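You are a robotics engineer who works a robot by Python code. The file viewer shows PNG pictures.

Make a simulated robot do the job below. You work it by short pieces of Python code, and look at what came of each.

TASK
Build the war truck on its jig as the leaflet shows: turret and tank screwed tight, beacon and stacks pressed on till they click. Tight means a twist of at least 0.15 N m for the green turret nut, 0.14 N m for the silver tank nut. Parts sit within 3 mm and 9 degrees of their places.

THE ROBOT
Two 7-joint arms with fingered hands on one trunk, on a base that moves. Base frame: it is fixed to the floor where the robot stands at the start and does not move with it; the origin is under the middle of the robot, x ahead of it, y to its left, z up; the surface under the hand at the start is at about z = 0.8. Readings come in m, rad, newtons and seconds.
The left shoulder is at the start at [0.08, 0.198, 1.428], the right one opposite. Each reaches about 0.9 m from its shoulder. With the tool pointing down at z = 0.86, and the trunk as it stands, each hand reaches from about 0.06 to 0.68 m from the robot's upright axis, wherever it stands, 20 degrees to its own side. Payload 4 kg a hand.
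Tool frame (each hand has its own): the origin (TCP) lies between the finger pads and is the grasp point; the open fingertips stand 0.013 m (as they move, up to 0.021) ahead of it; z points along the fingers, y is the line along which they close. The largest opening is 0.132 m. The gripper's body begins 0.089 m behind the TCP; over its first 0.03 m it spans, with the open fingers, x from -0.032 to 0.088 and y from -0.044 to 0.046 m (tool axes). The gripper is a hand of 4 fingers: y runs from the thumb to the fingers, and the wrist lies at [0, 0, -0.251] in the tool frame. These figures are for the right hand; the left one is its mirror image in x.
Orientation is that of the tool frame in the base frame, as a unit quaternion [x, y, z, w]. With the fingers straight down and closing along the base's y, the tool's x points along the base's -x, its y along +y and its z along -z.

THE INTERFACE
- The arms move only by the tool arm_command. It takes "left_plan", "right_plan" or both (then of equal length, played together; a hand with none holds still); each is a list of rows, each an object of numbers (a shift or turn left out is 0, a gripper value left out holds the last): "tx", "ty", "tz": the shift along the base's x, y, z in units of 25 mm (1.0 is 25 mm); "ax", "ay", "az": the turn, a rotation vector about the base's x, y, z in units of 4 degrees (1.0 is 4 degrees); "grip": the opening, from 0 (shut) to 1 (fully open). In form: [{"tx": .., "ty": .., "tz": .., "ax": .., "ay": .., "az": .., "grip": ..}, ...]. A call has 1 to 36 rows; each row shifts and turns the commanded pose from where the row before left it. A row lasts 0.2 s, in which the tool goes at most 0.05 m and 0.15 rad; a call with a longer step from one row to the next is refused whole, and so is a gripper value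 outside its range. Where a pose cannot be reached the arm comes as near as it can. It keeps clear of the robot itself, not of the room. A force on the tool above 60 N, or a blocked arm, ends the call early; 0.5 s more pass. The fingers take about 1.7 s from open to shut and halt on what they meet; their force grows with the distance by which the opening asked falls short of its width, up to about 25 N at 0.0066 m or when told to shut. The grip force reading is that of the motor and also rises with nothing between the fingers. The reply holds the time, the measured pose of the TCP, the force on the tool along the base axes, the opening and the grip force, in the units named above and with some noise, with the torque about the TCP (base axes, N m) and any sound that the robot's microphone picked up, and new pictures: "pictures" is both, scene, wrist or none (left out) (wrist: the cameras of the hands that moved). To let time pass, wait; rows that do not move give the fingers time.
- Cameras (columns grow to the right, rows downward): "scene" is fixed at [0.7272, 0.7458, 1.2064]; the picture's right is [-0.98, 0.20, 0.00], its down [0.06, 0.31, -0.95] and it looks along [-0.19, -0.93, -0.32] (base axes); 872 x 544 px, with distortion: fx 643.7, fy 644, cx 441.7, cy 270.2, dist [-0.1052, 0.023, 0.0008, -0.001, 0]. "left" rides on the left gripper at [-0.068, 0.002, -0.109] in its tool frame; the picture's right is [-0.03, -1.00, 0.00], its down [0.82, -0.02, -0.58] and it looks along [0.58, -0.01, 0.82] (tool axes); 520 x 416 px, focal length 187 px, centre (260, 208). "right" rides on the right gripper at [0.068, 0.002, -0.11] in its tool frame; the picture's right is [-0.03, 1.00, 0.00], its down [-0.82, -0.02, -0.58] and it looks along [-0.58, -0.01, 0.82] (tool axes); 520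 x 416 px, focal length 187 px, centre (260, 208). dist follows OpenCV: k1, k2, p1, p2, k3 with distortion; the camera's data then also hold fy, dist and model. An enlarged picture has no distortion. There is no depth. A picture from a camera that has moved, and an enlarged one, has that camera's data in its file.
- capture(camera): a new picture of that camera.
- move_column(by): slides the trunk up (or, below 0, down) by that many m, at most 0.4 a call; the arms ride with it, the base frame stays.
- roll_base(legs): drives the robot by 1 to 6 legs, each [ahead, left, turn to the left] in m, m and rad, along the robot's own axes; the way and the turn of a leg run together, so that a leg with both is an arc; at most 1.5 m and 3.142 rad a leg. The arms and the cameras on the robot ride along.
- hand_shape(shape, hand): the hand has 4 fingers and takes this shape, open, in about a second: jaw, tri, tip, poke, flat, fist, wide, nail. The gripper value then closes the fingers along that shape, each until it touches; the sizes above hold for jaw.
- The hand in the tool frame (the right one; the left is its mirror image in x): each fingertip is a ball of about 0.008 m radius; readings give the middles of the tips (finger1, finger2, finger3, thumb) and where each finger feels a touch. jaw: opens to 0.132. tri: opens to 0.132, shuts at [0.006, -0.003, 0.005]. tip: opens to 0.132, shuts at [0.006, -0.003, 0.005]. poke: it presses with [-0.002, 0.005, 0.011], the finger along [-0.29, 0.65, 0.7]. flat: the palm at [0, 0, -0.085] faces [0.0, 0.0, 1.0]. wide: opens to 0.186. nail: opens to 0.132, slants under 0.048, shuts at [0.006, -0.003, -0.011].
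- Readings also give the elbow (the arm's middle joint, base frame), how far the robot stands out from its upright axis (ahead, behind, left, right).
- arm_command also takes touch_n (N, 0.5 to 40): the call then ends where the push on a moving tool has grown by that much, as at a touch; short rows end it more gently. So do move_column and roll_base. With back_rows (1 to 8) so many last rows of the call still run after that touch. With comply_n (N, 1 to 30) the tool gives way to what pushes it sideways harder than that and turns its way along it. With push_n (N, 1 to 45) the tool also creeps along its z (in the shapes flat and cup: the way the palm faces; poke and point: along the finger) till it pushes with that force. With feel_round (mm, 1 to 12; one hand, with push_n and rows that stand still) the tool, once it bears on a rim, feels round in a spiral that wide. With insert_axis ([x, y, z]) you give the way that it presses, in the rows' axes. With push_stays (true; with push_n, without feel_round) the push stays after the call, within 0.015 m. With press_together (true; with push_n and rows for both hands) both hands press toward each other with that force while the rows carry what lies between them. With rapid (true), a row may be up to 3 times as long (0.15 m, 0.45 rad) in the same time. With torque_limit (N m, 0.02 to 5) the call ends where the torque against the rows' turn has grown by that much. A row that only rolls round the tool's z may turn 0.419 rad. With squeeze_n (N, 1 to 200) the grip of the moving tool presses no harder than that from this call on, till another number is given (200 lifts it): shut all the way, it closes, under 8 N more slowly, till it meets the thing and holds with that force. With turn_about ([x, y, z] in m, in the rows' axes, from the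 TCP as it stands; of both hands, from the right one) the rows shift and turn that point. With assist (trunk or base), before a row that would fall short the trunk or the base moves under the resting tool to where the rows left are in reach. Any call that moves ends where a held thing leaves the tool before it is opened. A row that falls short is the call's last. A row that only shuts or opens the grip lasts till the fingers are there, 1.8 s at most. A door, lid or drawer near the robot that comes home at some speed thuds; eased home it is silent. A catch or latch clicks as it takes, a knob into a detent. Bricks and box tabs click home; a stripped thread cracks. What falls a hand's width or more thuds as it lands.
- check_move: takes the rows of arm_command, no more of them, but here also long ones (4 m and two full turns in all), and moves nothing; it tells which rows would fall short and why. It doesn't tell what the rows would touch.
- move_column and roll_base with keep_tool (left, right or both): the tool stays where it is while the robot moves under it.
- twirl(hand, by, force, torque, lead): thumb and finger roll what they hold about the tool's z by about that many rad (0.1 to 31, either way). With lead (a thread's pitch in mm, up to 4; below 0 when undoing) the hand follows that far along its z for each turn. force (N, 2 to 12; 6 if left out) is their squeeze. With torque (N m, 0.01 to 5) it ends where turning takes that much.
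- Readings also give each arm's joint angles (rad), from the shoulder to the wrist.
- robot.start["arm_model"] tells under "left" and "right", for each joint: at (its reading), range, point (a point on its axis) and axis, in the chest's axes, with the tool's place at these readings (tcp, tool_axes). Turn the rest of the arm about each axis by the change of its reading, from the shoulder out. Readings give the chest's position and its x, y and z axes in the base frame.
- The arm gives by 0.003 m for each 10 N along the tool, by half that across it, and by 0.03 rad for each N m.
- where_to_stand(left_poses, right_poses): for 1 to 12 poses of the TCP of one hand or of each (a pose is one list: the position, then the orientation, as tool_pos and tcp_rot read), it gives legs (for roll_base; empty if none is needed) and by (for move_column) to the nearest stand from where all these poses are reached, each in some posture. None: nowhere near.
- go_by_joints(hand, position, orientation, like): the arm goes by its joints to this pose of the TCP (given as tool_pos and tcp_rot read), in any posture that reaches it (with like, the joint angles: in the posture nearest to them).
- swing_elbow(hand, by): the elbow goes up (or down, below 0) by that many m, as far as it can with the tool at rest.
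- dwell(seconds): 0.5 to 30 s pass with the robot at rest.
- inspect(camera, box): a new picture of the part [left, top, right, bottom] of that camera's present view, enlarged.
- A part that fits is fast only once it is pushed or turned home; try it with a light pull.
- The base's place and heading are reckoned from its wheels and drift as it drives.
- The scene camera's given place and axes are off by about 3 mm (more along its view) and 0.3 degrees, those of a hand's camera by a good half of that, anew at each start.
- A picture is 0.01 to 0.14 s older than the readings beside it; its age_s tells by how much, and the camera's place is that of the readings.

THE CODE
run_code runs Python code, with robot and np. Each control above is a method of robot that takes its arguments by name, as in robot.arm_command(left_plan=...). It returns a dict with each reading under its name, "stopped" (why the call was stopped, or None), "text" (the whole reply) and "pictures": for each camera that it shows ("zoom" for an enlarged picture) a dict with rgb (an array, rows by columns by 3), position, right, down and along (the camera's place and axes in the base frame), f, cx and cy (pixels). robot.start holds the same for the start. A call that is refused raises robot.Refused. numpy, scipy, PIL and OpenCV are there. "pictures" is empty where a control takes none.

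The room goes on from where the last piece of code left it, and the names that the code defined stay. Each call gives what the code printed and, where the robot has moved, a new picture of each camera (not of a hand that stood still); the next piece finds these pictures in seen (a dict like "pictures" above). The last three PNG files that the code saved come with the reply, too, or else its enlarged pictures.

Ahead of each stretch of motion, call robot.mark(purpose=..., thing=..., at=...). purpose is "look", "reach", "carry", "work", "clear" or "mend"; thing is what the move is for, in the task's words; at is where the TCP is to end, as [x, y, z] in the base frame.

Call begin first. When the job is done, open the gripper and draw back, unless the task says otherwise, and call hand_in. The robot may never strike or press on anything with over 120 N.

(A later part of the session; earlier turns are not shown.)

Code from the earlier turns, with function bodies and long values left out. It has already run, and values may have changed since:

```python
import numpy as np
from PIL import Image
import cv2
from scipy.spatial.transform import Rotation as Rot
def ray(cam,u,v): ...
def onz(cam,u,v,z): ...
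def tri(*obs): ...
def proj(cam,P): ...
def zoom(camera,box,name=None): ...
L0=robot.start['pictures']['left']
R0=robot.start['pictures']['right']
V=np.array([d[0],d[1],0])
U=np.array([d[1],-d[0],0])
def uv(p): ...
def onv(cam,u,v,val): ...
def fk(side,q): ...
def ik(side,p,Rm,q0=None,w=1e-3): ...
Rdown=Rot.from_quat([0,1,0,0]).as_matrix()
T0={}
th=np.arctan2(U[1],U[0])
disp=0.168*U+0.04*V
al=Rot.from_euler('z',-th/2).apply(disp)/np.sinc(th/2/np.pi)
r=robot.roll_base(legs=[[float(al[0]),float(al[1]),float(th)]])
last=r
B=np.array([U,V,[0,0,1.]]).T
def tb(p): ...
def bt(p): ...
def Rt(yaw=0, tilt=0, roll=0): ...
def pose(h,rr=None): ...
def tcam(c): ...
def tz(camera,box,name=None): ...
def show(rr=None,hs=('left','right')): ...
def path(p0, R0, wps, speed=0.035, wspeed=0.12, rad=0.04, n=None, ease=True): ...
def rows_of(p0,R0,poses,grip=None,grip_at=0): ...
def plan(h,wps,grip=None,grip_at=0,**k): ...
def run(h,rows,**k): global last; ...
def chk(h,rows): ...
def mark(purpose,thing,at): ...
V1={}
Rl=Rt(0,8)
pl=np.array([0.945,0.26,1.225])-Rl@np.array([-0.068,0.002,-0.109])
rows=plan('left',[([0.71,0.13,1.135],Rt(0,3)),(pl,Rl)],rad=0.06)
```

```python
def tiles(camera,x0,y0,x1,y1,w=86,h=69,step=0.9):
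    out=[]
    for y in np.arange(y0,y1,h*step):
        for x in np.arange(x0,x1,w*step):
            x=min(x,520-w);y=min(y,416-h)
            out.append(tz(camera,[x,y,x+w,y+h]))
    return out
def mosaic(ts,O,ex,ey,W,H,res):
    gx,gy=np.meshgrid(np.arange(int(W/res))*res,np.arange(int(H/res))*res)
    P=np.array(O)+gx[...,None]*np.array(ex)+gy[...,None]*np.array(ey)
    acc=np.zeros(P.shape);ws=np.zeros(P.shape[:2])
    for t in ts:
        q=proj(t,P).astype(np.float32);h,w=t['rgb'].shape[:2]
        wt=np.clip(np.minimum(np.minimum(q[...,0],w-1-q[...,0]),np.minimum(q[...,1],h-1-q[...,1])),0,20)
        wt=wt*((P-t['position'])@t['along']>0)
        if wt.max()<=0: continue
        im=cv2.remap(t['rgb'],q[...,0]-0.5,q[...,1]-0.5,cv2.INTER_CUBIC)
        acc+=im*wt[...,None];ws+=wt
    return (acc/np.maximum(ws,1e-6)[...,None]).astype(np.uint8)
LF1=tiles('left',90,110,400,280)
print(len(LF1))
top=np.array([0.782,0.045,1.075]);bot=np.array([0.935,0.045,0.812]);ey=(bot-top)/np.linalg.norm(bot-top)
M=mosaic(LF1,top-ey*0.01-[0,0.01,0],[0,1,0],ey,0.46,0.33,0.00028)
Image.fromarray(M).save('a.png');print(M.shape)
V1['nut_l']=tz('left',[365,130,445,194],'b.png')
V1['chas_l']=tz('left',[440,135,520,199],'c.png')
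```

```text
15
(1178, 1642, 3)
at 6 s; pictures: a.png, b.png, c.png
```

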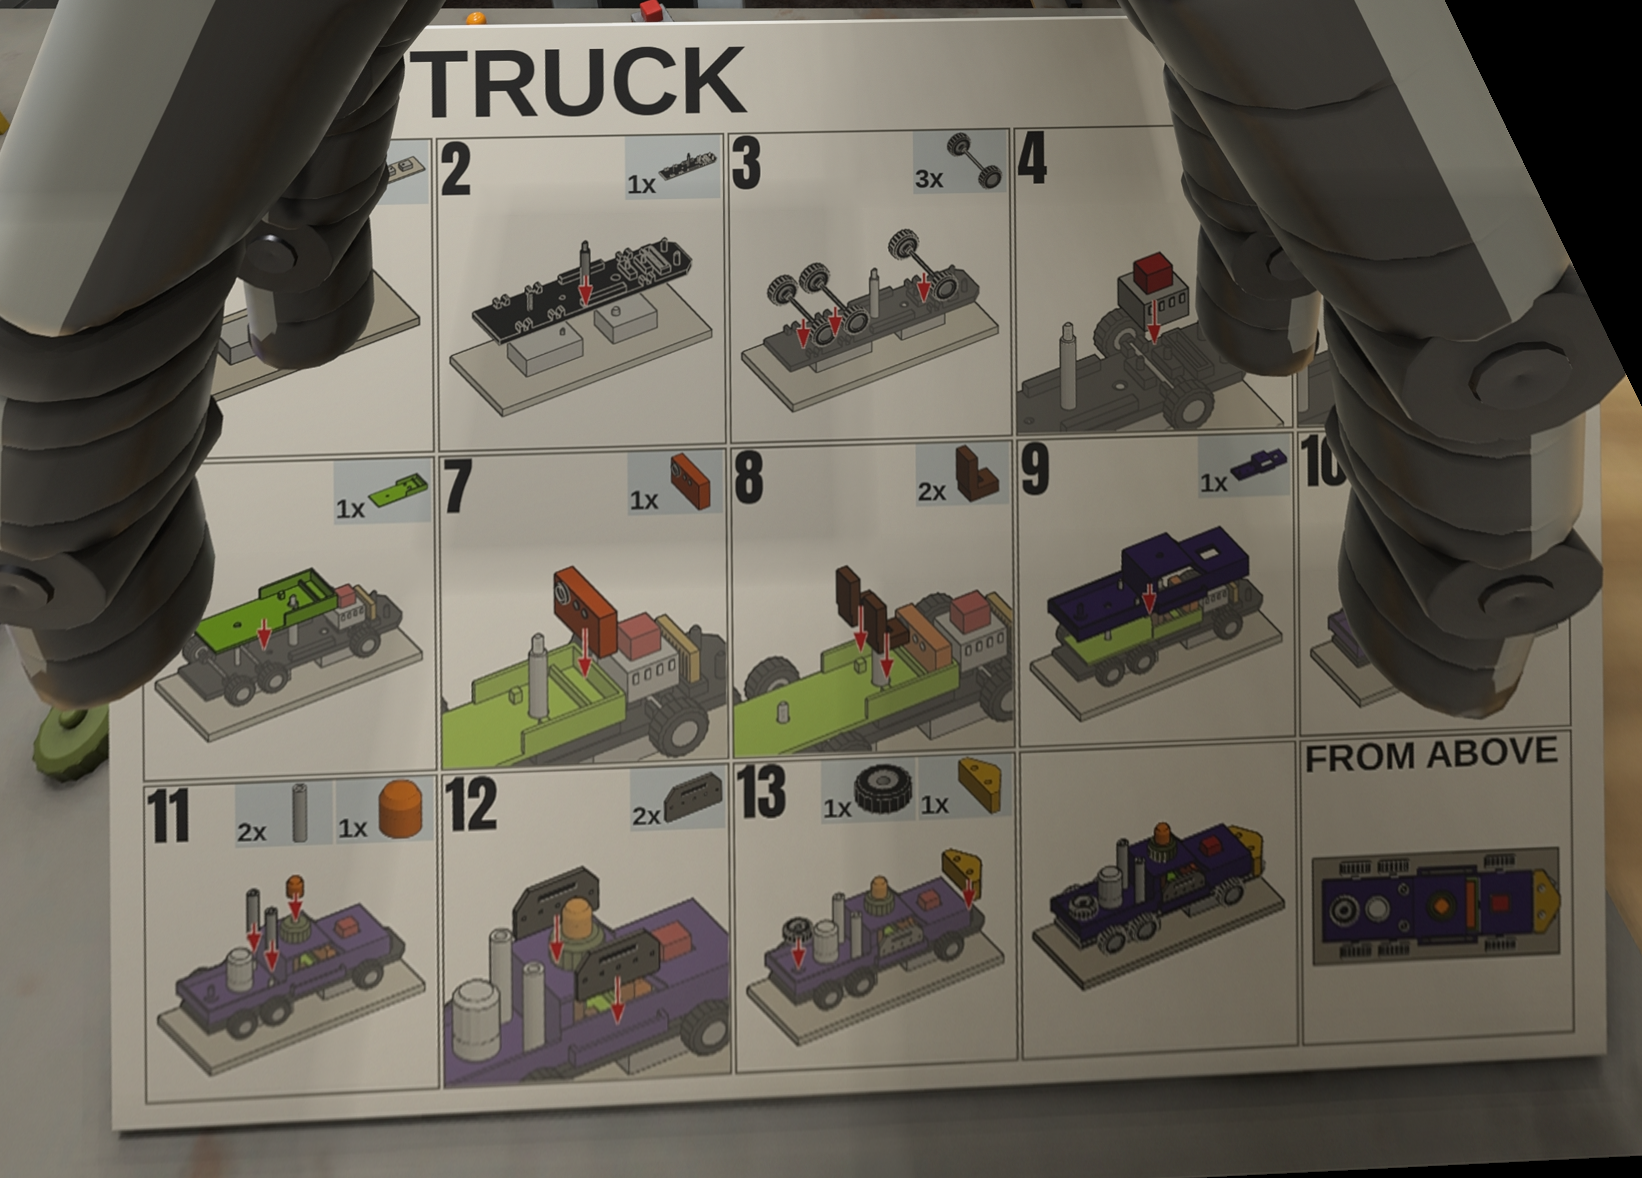

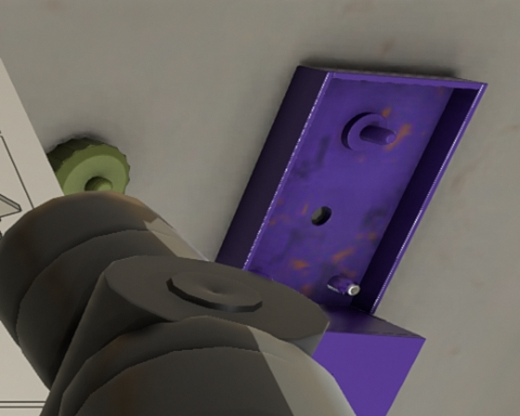

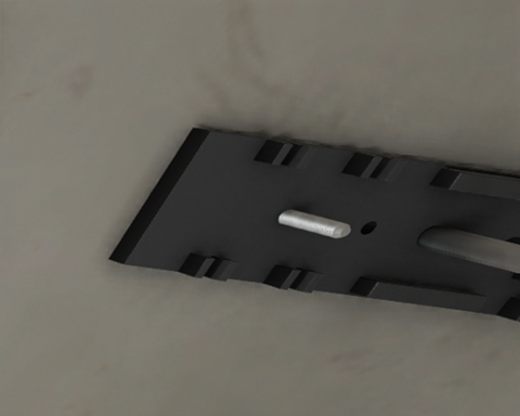

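```python
run('left',[dict(grip=0.15)])
LF2=tiles('left',50,110,450,280)
M2=mosaic(LF2,top-ey*0.01-[0,0.01,0],[0,1,0],ey,0.46,0.33,0.00028)
Image.fromarray(M2).save('a.png')
V1['nut_l2']=tz('left',[350,130,436,199],'b.png')
V1['body_l2']=tz('left',[370,135,456,204],'c.png')
```

```text
t 9.1 stopped: None
left [0.8899 0.2581 1.1086] yaw,pitch,roll [-0.  -7.7 -0.1] F [-0.6  1.   0.1] M [ 0.01  0.04 -0.01] w 0.0205 gf 0.1 q [ 0.03  0.93  0.43  0.43  2.47  2.03 -2.28]
["left joints allow a turn about the tool's z of: [0.698, -5.236]"]
at 9 s; pictures: scene, left, a.png, b.png, c.png
```

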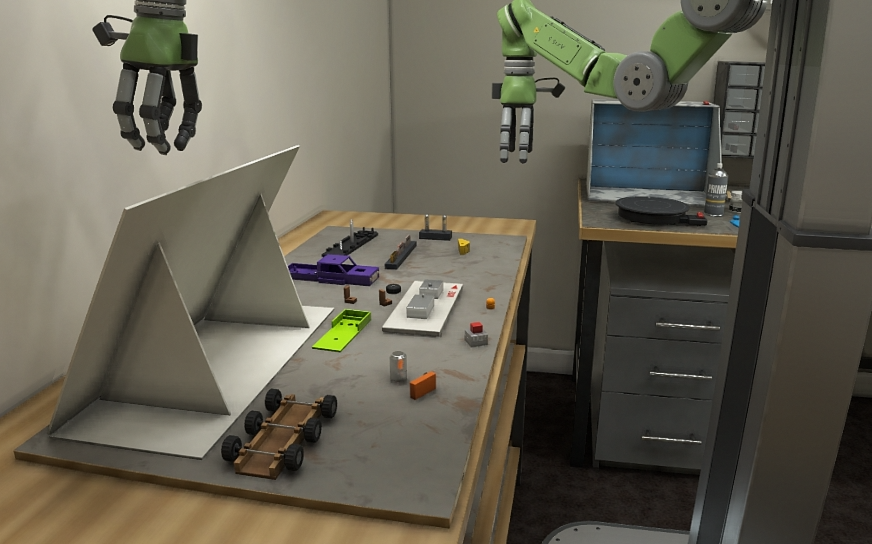

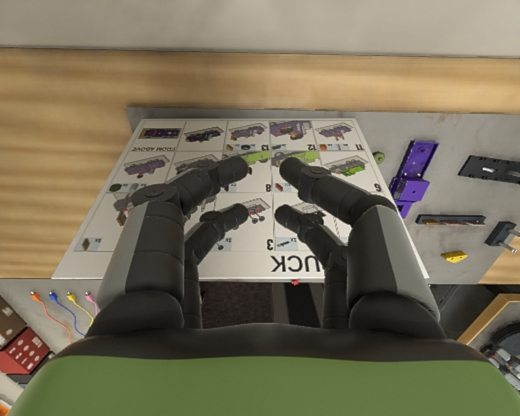

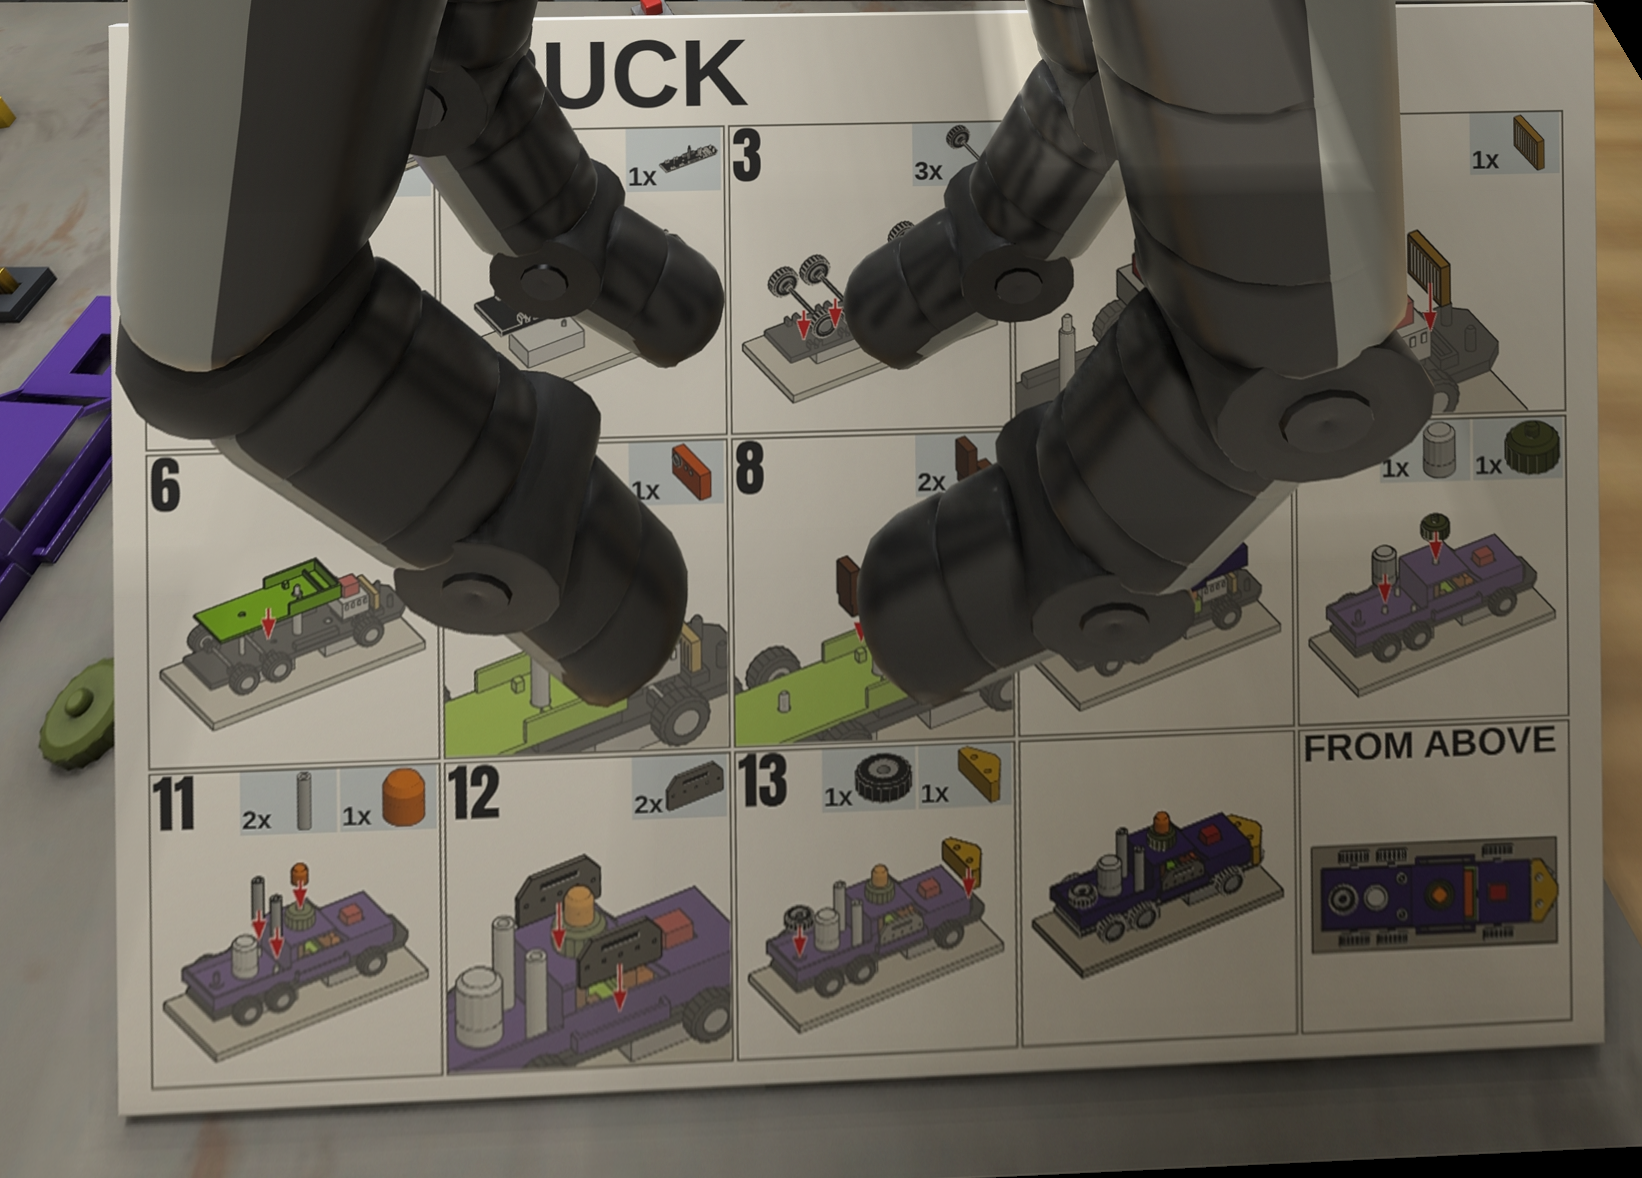

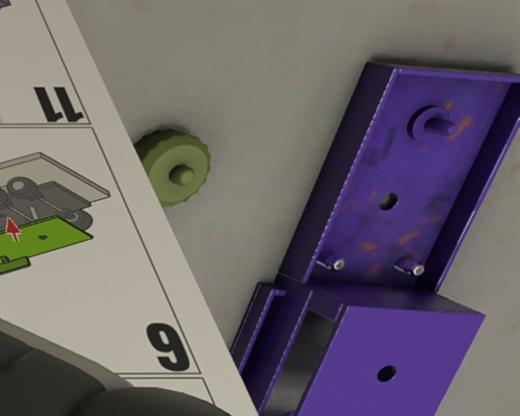

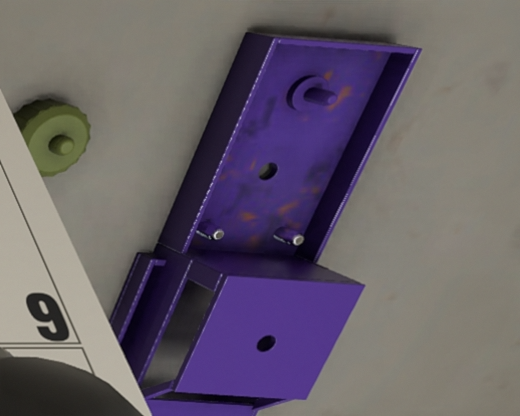

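```python
def crop(M,box,s=3): 
    im=Image.fromarray(M).crop(box);return im.resize((im.width*s,im.height*s),Image.LANCZOS)
def gam(im,g=0.7): return Image.fromarray((255*(np.array(im)/255.)**g).astype(np.uint8))
def hcat(ims):
    W=sum(i.width for i in ims);H=max(i.height for i in ims);o=Image.new('RGB',(W,H));x=0
    for i in ims:o.paste(i,(x,0));x+=i.width
    return o
def vcat(ims):
    H=sum(i.height for i in ims);W=max(i.width for i in ims);o=Image.new('RGB',(W,H));y=0
    for i in ims:o.paste(i,(0,y));y+=i.height
    return o
gam(vcat([hcat([crop(M,(435,130,730,440)),crop(M,(730,130,1020,440))]),hcat([crop(M,(1010,220,1300,440)),crop(M2,(1300,200,1570,420))])])).save('a.png')
gam(vcat([hcat([crop(M,(435,450,730,770)),crop(M,(730,450,1020,770))]),hcat([crop(M,(440,770,735,1090)),crop(M,(735,770,1020,1090))])])).save('b.png')
gam(vcat([crop(M,(1300,830,1570,980),6),crop(M,(1020,800,1300,1000),5)])).save('c.png')
```

```text
at 9 s; pictures: a.png, b.png, c.png
```

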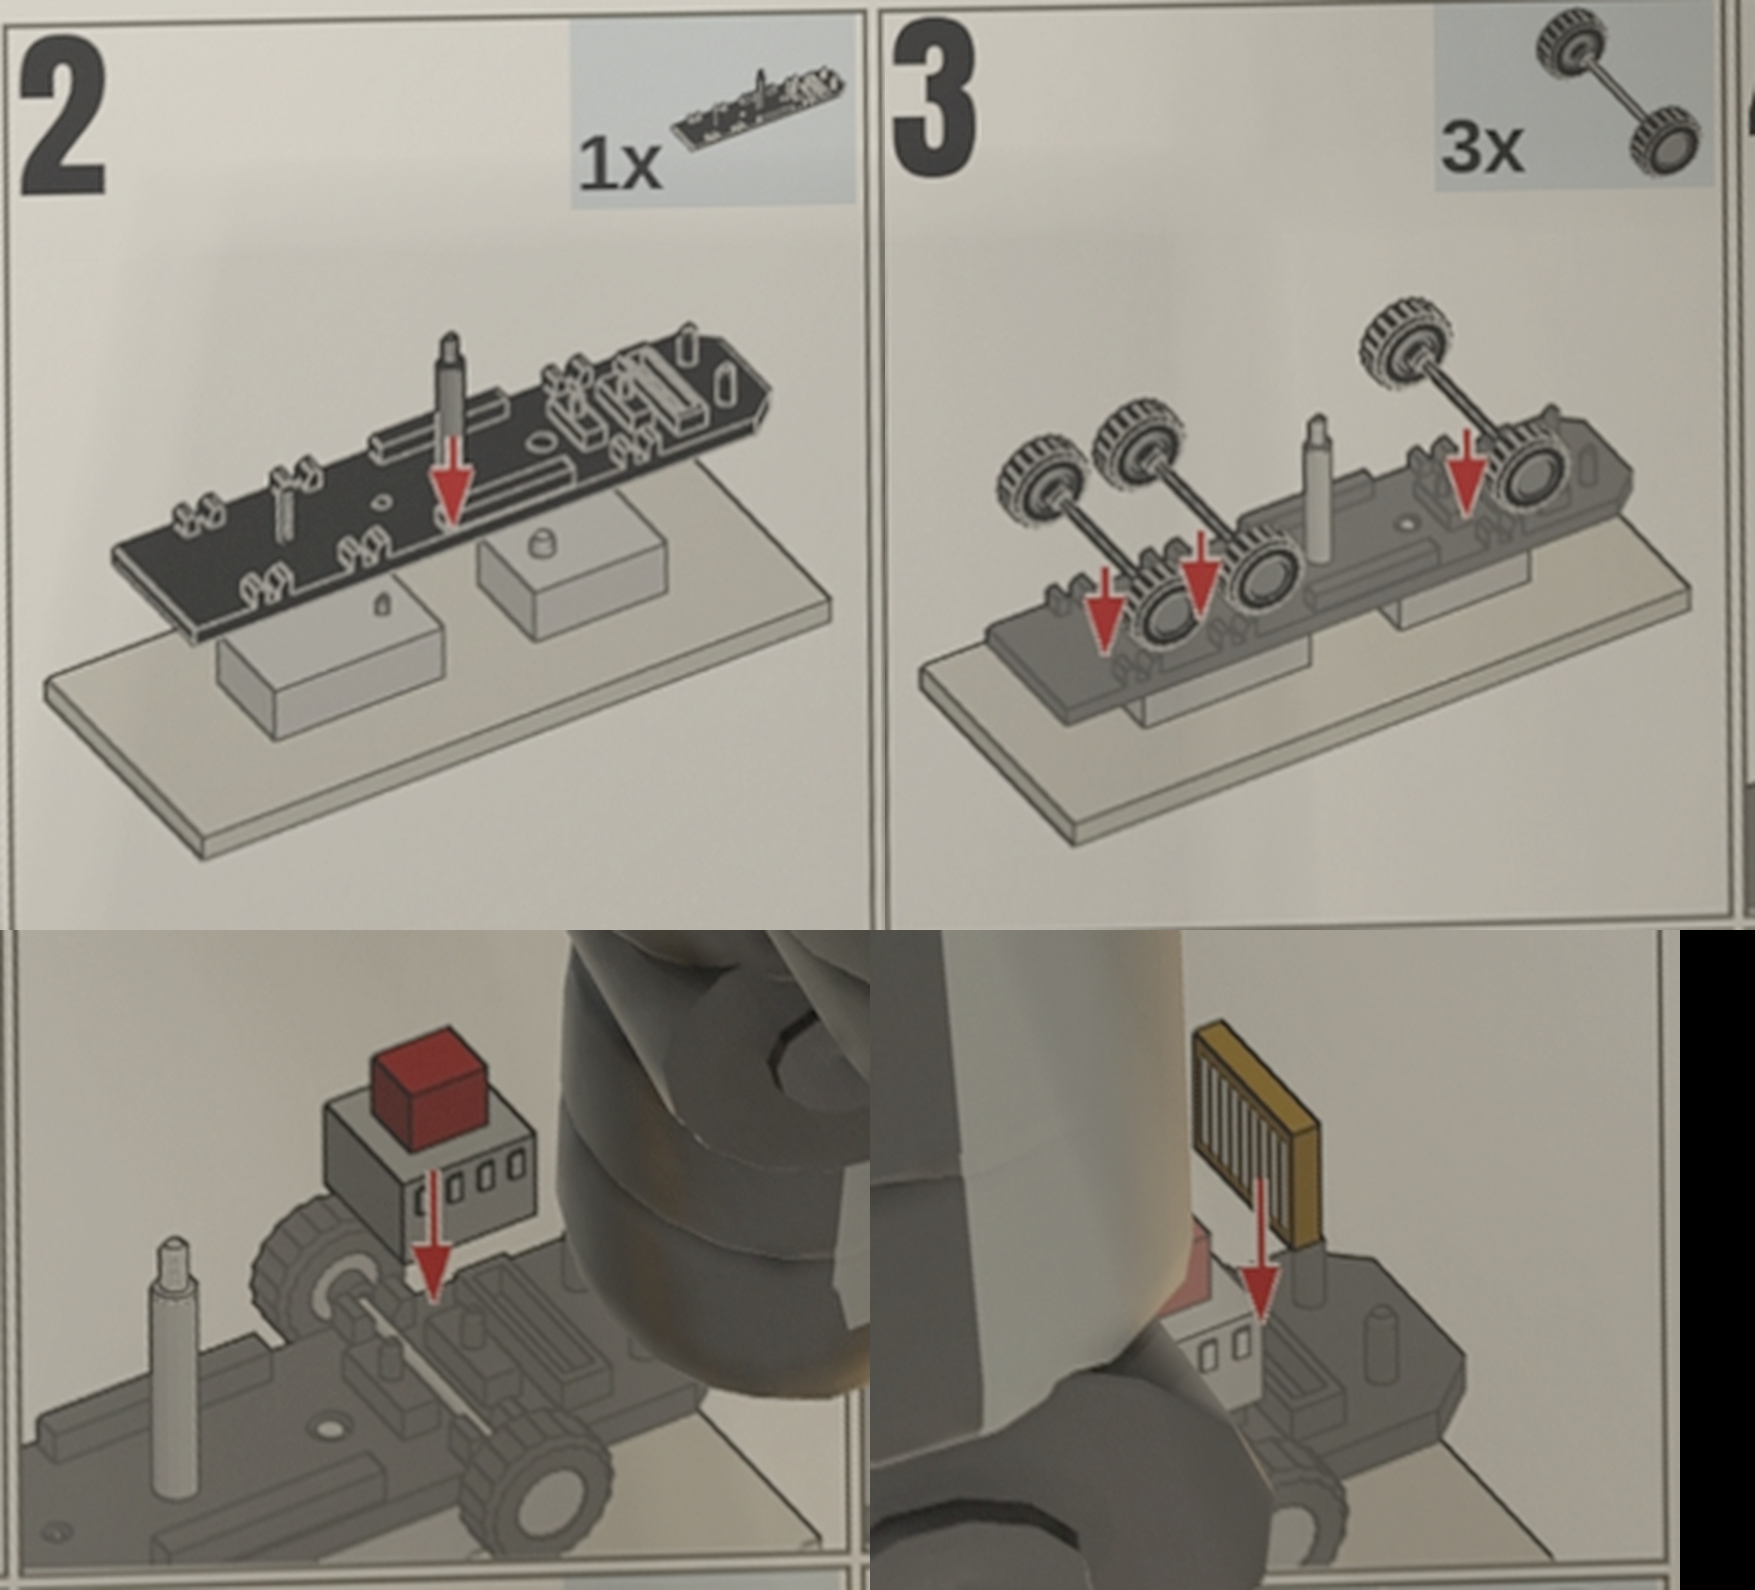

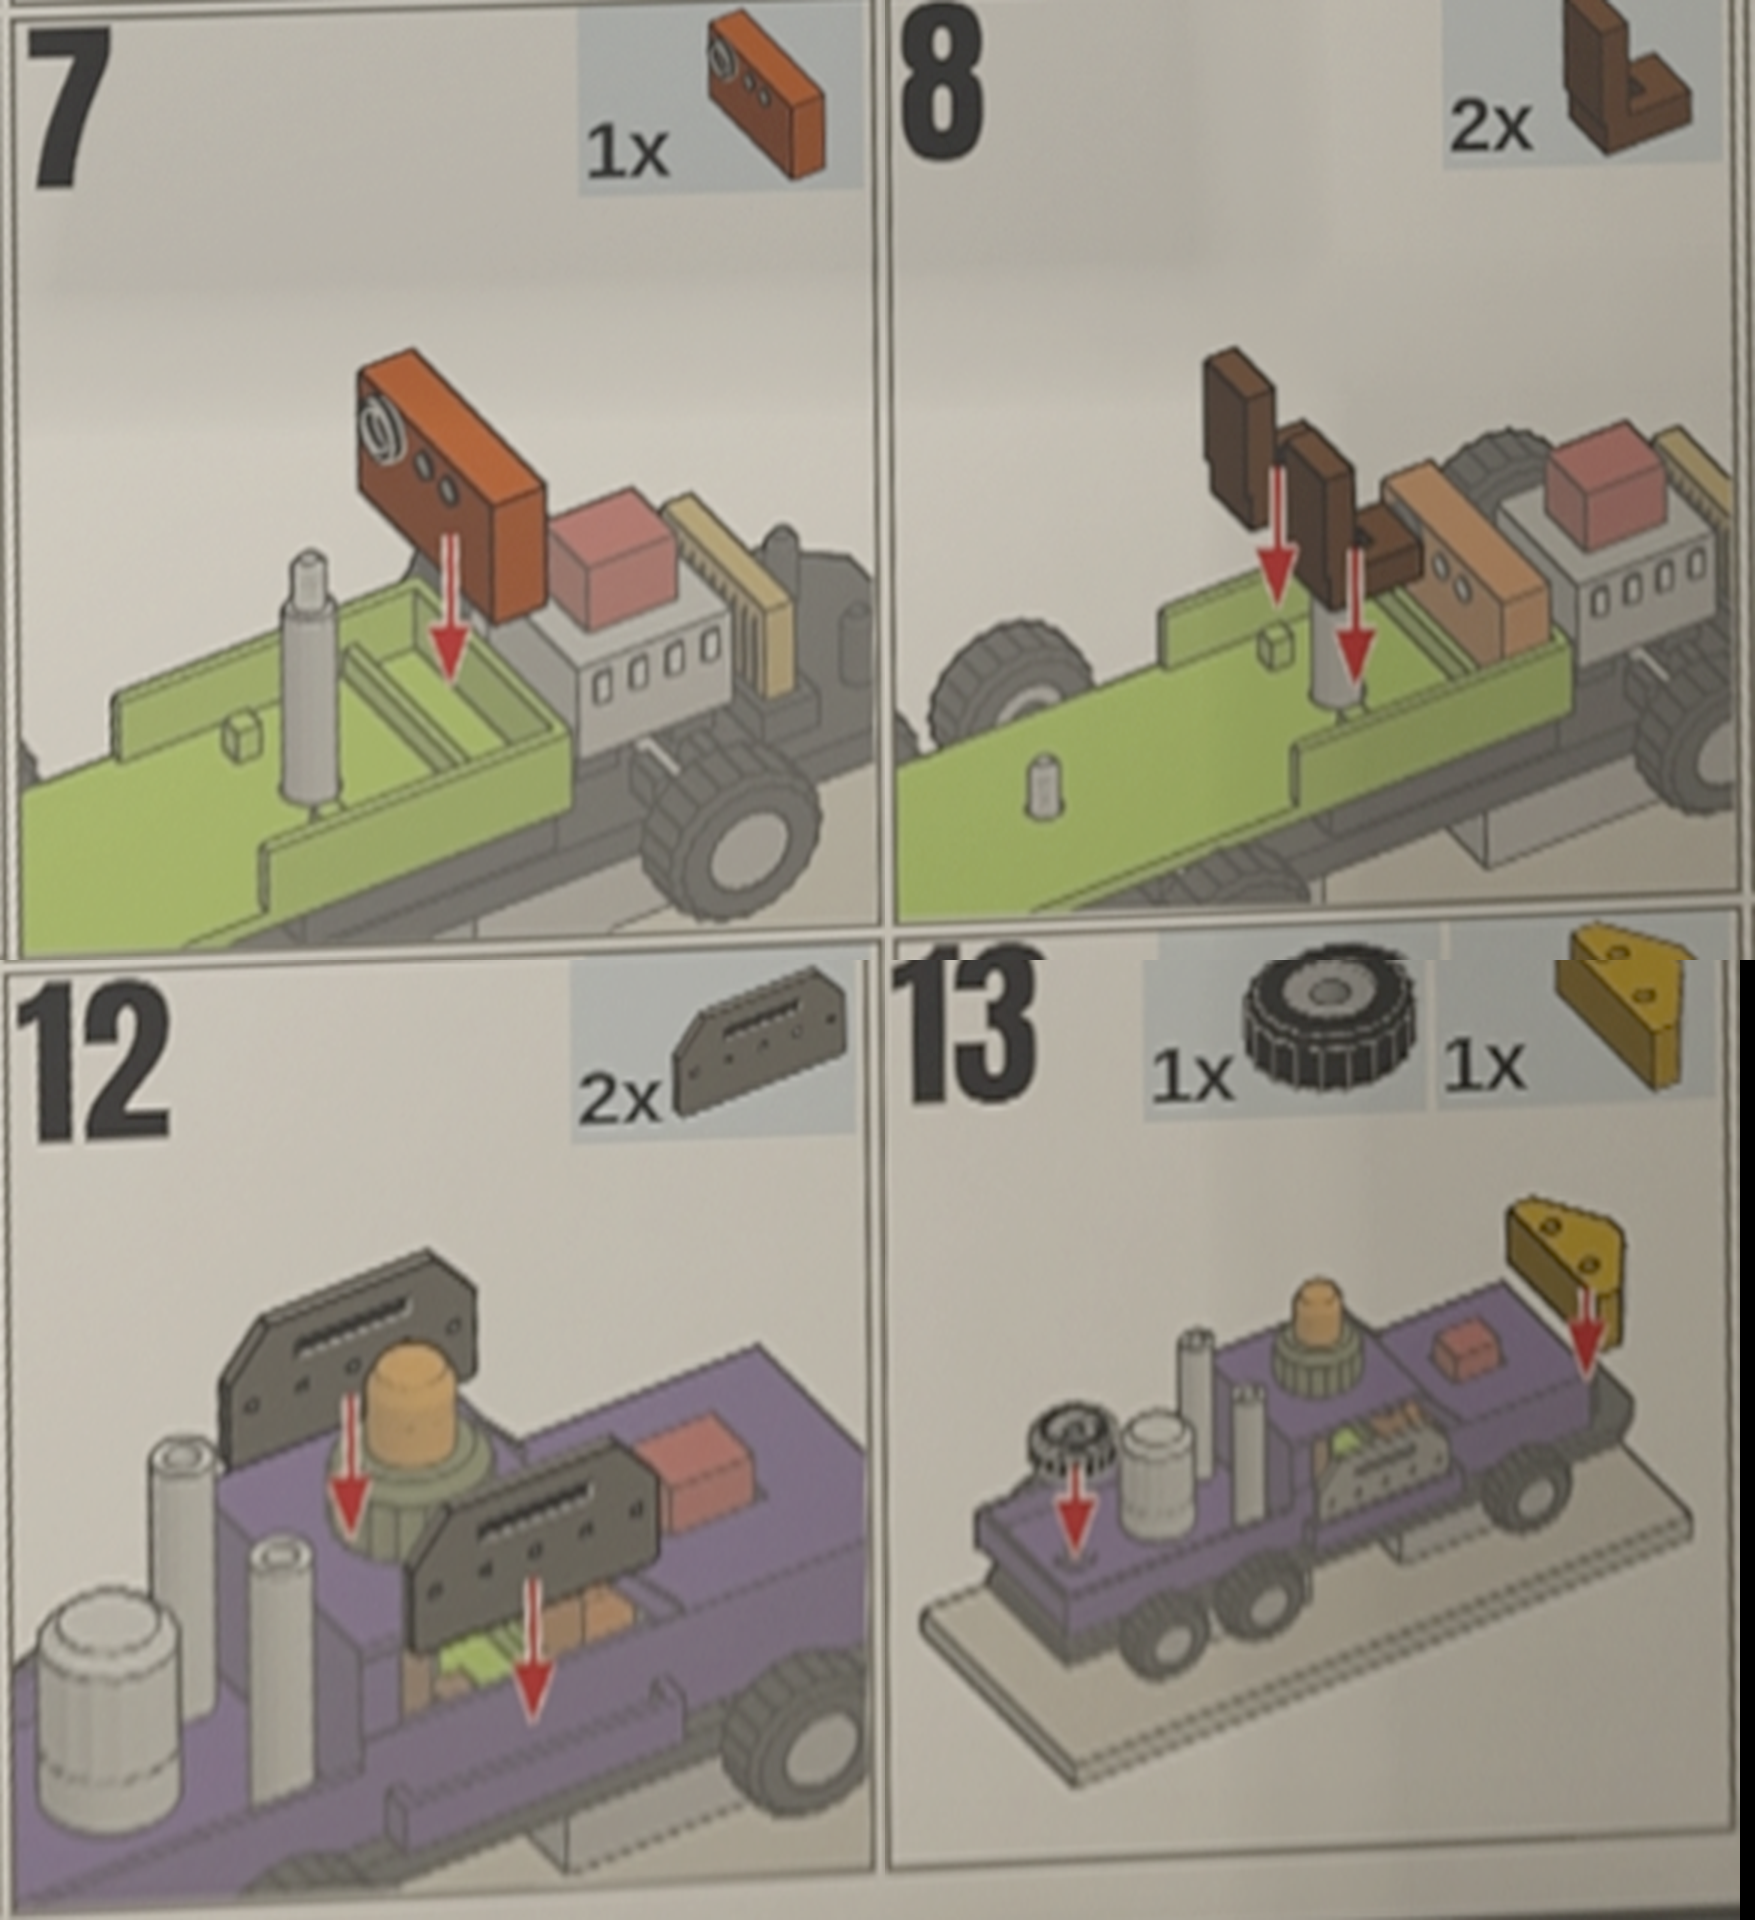

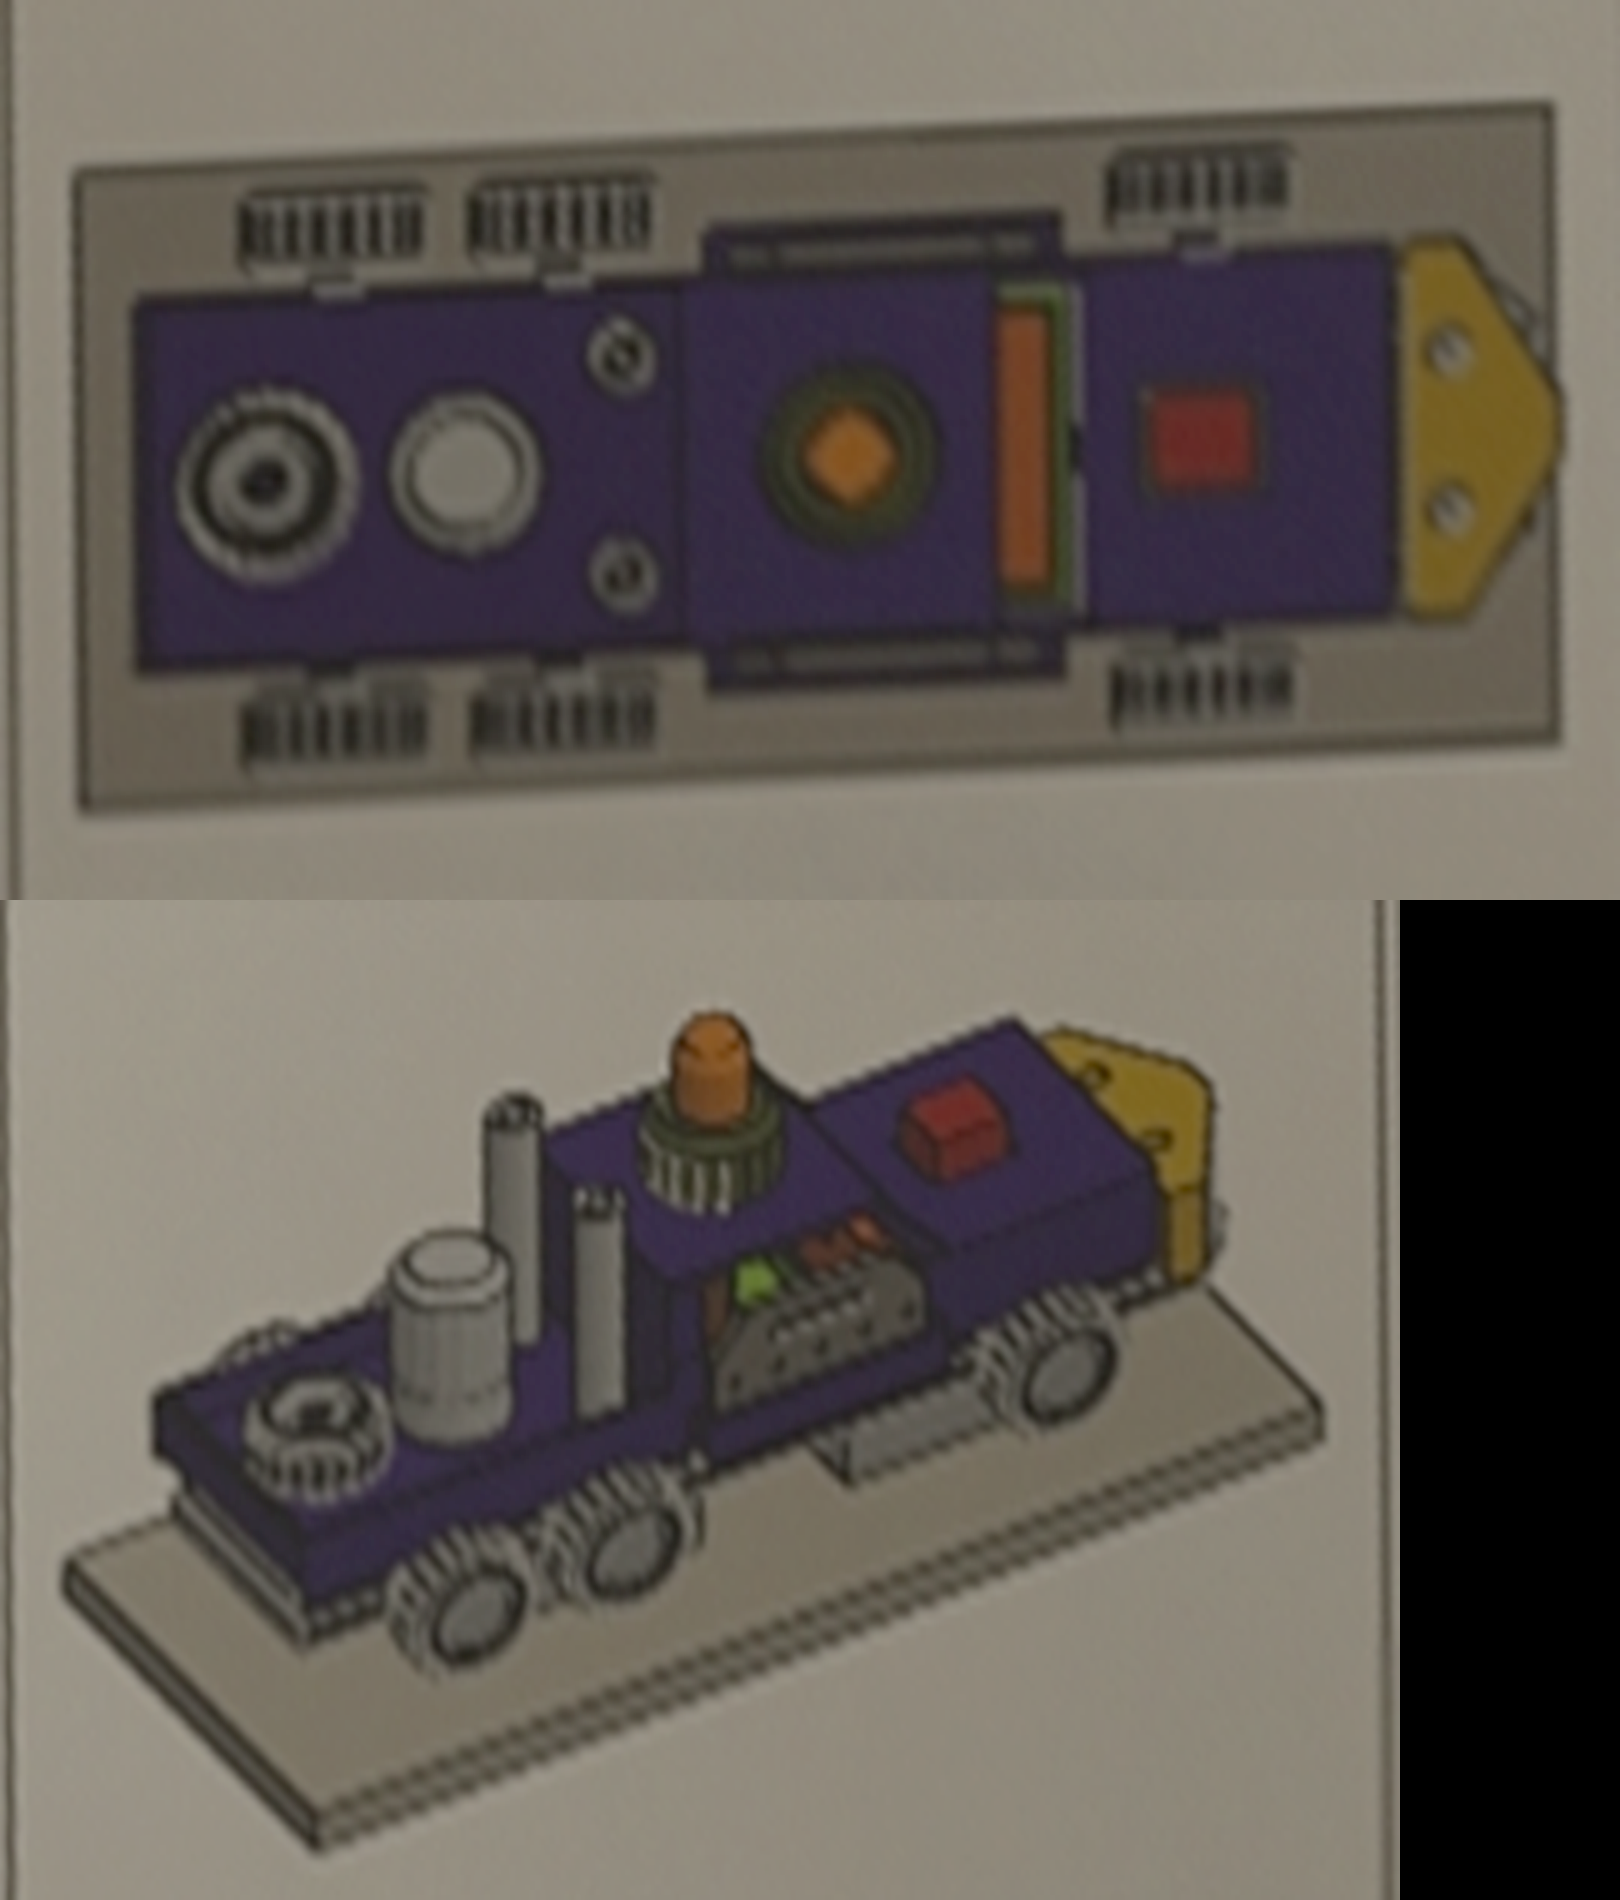

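```python
rs=[robot.inspect(camera='left',box=[350,130,436,199]) for i in range(8)]
print(rs[0]['text'])
print(rs[0].keys())
for x in rs:
    z=x['pictures']['zoom'];print(z['position'],z['along'],z['right'],z['f'],z['cx'],z['cy'])
g=[cv2.cvtColor(x['pictures']['zoom']['rgb'],cv2.COLOR_RGB2GRAY).astype(np.float32) for x in rs]
print([np.round(cv2.phaseCorrelate(g[0],a)[0],2) for a in g])
c=robot.capture(camera='left');print(c['text'],c.keys())
print(V1['nut_l']['position'],V1['nut_l']['along'],V1['nut_l2']['position'],V1['nut_l2']['along'])
print(last['left_fingertips'])
```

```text
6.03 times; it has an f, cx and cy of its own
dict_keys(['stopped', 'text', '6.03 times; it has an f, cx and cy of its own', 'pictures'])
[ 0.9698 -0.1243  1.2273] [-0.4307  0.1646 -0.8873] [-0.3646 -0.9312  0.0042] 1127.1 -541.9 470.3
[ 0.9698 -0.1243  1.2273] [-0.4307  0.1646 -0.8873] [-0.3646 -0.9312  0.0042] 1127.1 -541.9 470.3
[ 0.9698 -0.1243  1.2273] [-0.4307  0.1646 -0.8873] [-0.3646 -0.9312  0.0042] 1127.1 -541.9 470.3
[ 0.9698 -0.1243  1.2273] [-0.4307  0.1646 -0.8873] [-0.3646 -0.9312  0.0042] 1127.1 -541.9 470.3
[ 0.9698 -0.1243  1.2273] [-0.4307  0.1646 -0.8873] [-0.3646 -0.9312  0.0042] 1127.1 -541.9 470.3
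[ 0.9698 -0.1243  1.2273] [-0.4307  0.1646 -0.8873] [-0.3646 -0.9312  0.0042] 1127.1 -541.9 470.3
[ 0.9698 -0.1243  1.2273] [-0.4307  0.1646 -0.8873] [-0.3646 -0.9312  0.0042] 1127.1 -541.9 470.3
[ 0.9698 -0.1243  1.2273] [-0.4307  0.1646 -0.8873] [-0.3646 -0.9312  0.0042] 1127.1 -541.9 470.3
[array([0., 0.]), array([-0., -0.]), array([-0.  , -0.01]), array([-0.01, -0.01]), array([ 0.  , -0.01]), array([-0.  , -0.01]), array([ 0.  , -0.01]), array([ 0., -0.])]
taken dict_keys(['stopped', 'text', 'taken', 'pictures'])
[0.9447 0.2612 1.2267] [-0.4623 -0.017  -0.8866] [0.9424 0.2603 1.2273] [-0.4608 -0.0147 -0.8873]
[[-0.018, 0.0164, 0.0047], [0.0179, 0.0175, 0.0045], [0.0175, -0.0167, 0.0046], [-0.0176, -0.0183, 0.0042]]
at 9 s; pictures: 090_zoom.png, 091_zoom.png, 092_zoom.png
```

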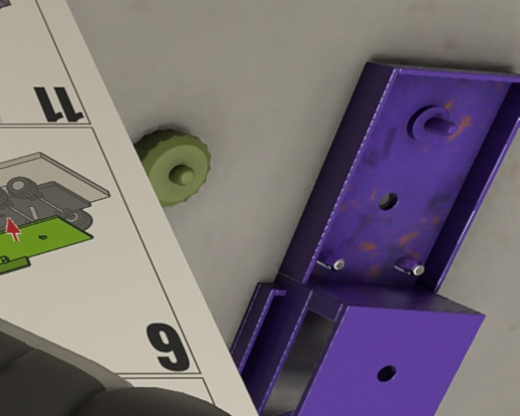

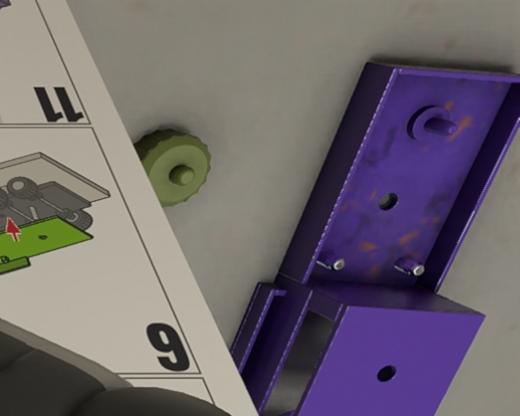

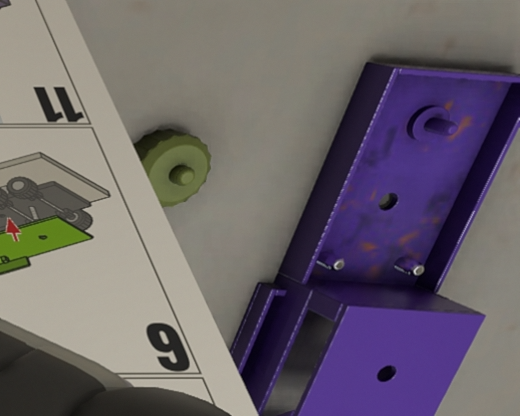

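```python
def rel(c,rr,h):
    p=np.array(rr[h+'_tool_pos']);R=Rot.from_quat(rr[h+'_tcp_rot']).as_matrix()
    return R.T@(c['position']-p),R.T@c['right'],R.T@c['along']
def bcam(c):
    c=dict(c)
    for k in ('position','right','down','along'): c[k]=tb(c[k])
    return c
print(rel(L0,robot.start,'left'));print(rel(bcam(V1['Lfull']),r,'left'));print(rel(bcam(V1['jig']),r,'left'));print(rel(bcam(V1['nut_l']),last,'left'));print(rel(bcam(V1['nut_l2']),last,'left'));print(rel(seen['left'],last,'left'))
print(rel(R0,robot.start,'right'));print(rel(bcam(V1['Rfull']),r,'right'));print(rel(bcam(V1['Rjig']),r,'right'))
print(last['left_tool_pos'],last['left_tcp_rot'],type(last['left_tcp_rot']))
print(last['text'])
for i in range(3):
    c=robot.capture(camera='left')['pictures']['left'];print(c['position'],c['along'],c['age_s'])
```

```text
(array([-0.0687,  0.0012, -0.1102]), array([-0.0268, -0.9996, -0.0011]), array([ 0.5791, -0.0164,  0.8151]))
(array([-0.0702,  0.0032, -0.1107]), array([-0.027 , -0.9997, -0.0025]), array([ 0.579 , -0.0178,  0.8152]))
(array([-0.0702,  0.0032, -0.1107]), array([-0.027 , -0.9997, -0.0025]), array([ 0.579 , -0.0178,  0.8152]))
(array([-0.0702,  0.003 , -0.1097]), array([-0.026 , -0.9997, -0.0014]), array([ 0.5774, -0.0161,  0.8163]))
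(array([-0.068 ,  0.0021, -0.1105]), array([-0.0246, -0.9997,  0.0005]), array([ 0.5761, -0.0138,  0.8172]))
(array([-0.068 ,  0.0021, -0.1105]), array([-0.0246, -0.9997,  0.0005]), array([ 0.5761, -0.0138,  0.8172]))
(array([ 0.069 ,  0.0012, -0.1099]), array([-0.0242,  0.9997, -0.0014]), array([-0.575 , -0.0128,  0.8182]))
(array([ 0.0696,  0.0013, -0.111 ]), array([-0.0277,  0.9996,  0.0003]), array([-0.5775, -0.0161,  0.8163]))
(array([ 0.0696,  0.0013, -0.111 ]), array([-0.0277,  0.9996,  0.0003]), array([-0.5775, -0.0161,  0.8163]))
[0.9205, -0.106, 1.1086] [0.197, 0.978, -0.014, 0.066] <class 'list'>
time: 9.1
left_tool_pos: [0.9205, -0.106, 1.1086]
left_tcp_rot: [0.197, 0.978, -0.014, 0.066]
left_wrist_force: [-0.2, 1.2, 0.1]
left_mean force: [-0.09, -0.13, 0.06]
left_moment: [0.02, 0.03, -0.01]
left_gripper_width: 0.0205
left_grip_force: 0.1
left_shape: jaw
left_fingertips: [[-0.018, 0.0164, 0.0047], [0.0179, 0.0175, 0.0045], [0.0175, -0.0167, 0.0046], [-0.0176, -0.0183, 0.0042]]
left_joint angles: [0.033, 0.93, 0.429, 0.431, 2.473, 2.026, -2.283]
left_elbow: [0.5994, 0.0172, 1.3293]
right_tool_pos: [0.3248, -0.4946, 1.0187]
right_tcp_rot: [0.194, 0.981, 0.002, -0.001]
right_wrist_force: [0.6, -0.1, 0.4]
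right_mean force: [0.09, 0.05, -0.02]
right_moment: [0.0, 0.03, 0.01]
right_gripper_width: 0.132
right_grip_force: 0.1
right_shape: jaw
right_fingertips: [[0.0179, 0.0743, 0.0044], [-0.0179, 0.0739, 0.0051], [-0.0182, -0.0734, 0.0049], [0.0183, -0.0742, 0.0046]]
right_joint angles: [0.621, -0.668, 1.18, 1.518, 1.946, 2.754, -0.246]
right_elbow: [0.1706, -0.2485, 1.1675]
left joints allow a turn about the tool's z of: [0.698, -5.236]
trunk travel left (down, up): [-0.834, 0.006]
robot x, y, heading: [0.1644, -0.024, -0.395]
stands out: [0.806, 0.275, 0.278, 0.455]
chest position: [0.1673, -0.0277, 1.429]
chest axes: [[0.924, -0.3824, -0.0025], [0.3824, 0.924, 0.0002], [0.0023, -0.0012, 1.0]]
[ 0.9698 -0.1243  1.2273] [-0.4307  0.1646 -0.8873] 0.039
[ 0.9698 -0.1243  1.2273] [-0.4307  0.1646 -0.8873] 0.039
[ 0.9698 -0.1243  1.2273] [-0.4307  0.1646 -0.8873] 0.039
at 9 s; pictures: none, as the robot has not moved
```

```python
from PIL import ImageDraw
def grid(im,step=50,s=1):
    im=Image.fromarray(im) if isinstance(im,np.ndarray) else im.copy()
    if s!=1: im=im.resize((im.width*s,im.height*s),Image.BICUBIC)
    d=ImageDraw.Draw(im)
    for x in range(0,im.width//s,step):
        d.line([(x*s,0),(x*s,6)],fill=(0,255,255));d.text((x*s+2,6),str(x),fill=(0,255,255))
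    for y in range(0,im.height//s,step):
        d.line([(0,y*s),(6,y*s)],fill=(0,255,255));d.text((8,y*s-4),str(y),fill=(0,255,255))
    return im
SZ={}
SZ['jig']=tz('scene',[360,258,505,349]);SZ['far']=tz('scene',[310,205,455,296])
gam(SZ['jig']['rgb'],1).save('a.png');gam(SZ['far']['rgb'],0.6).save('b.png')
V2={}
V2['chas']=tz('left',[434,135,520,204])
gam(vcat([hcat([Image.fromarray(V1['Rchas']['rgb']),Image.fromarray(V1['Rjig']['rgb'])]),hcat([Image.fromarray(V1['body']['rgb']),Image.fromarray(V1['rack']['rgb'])])]),0.6).save('c.png')
```

```text
at 9 s; pictures: a.png, b.png, c.png
```

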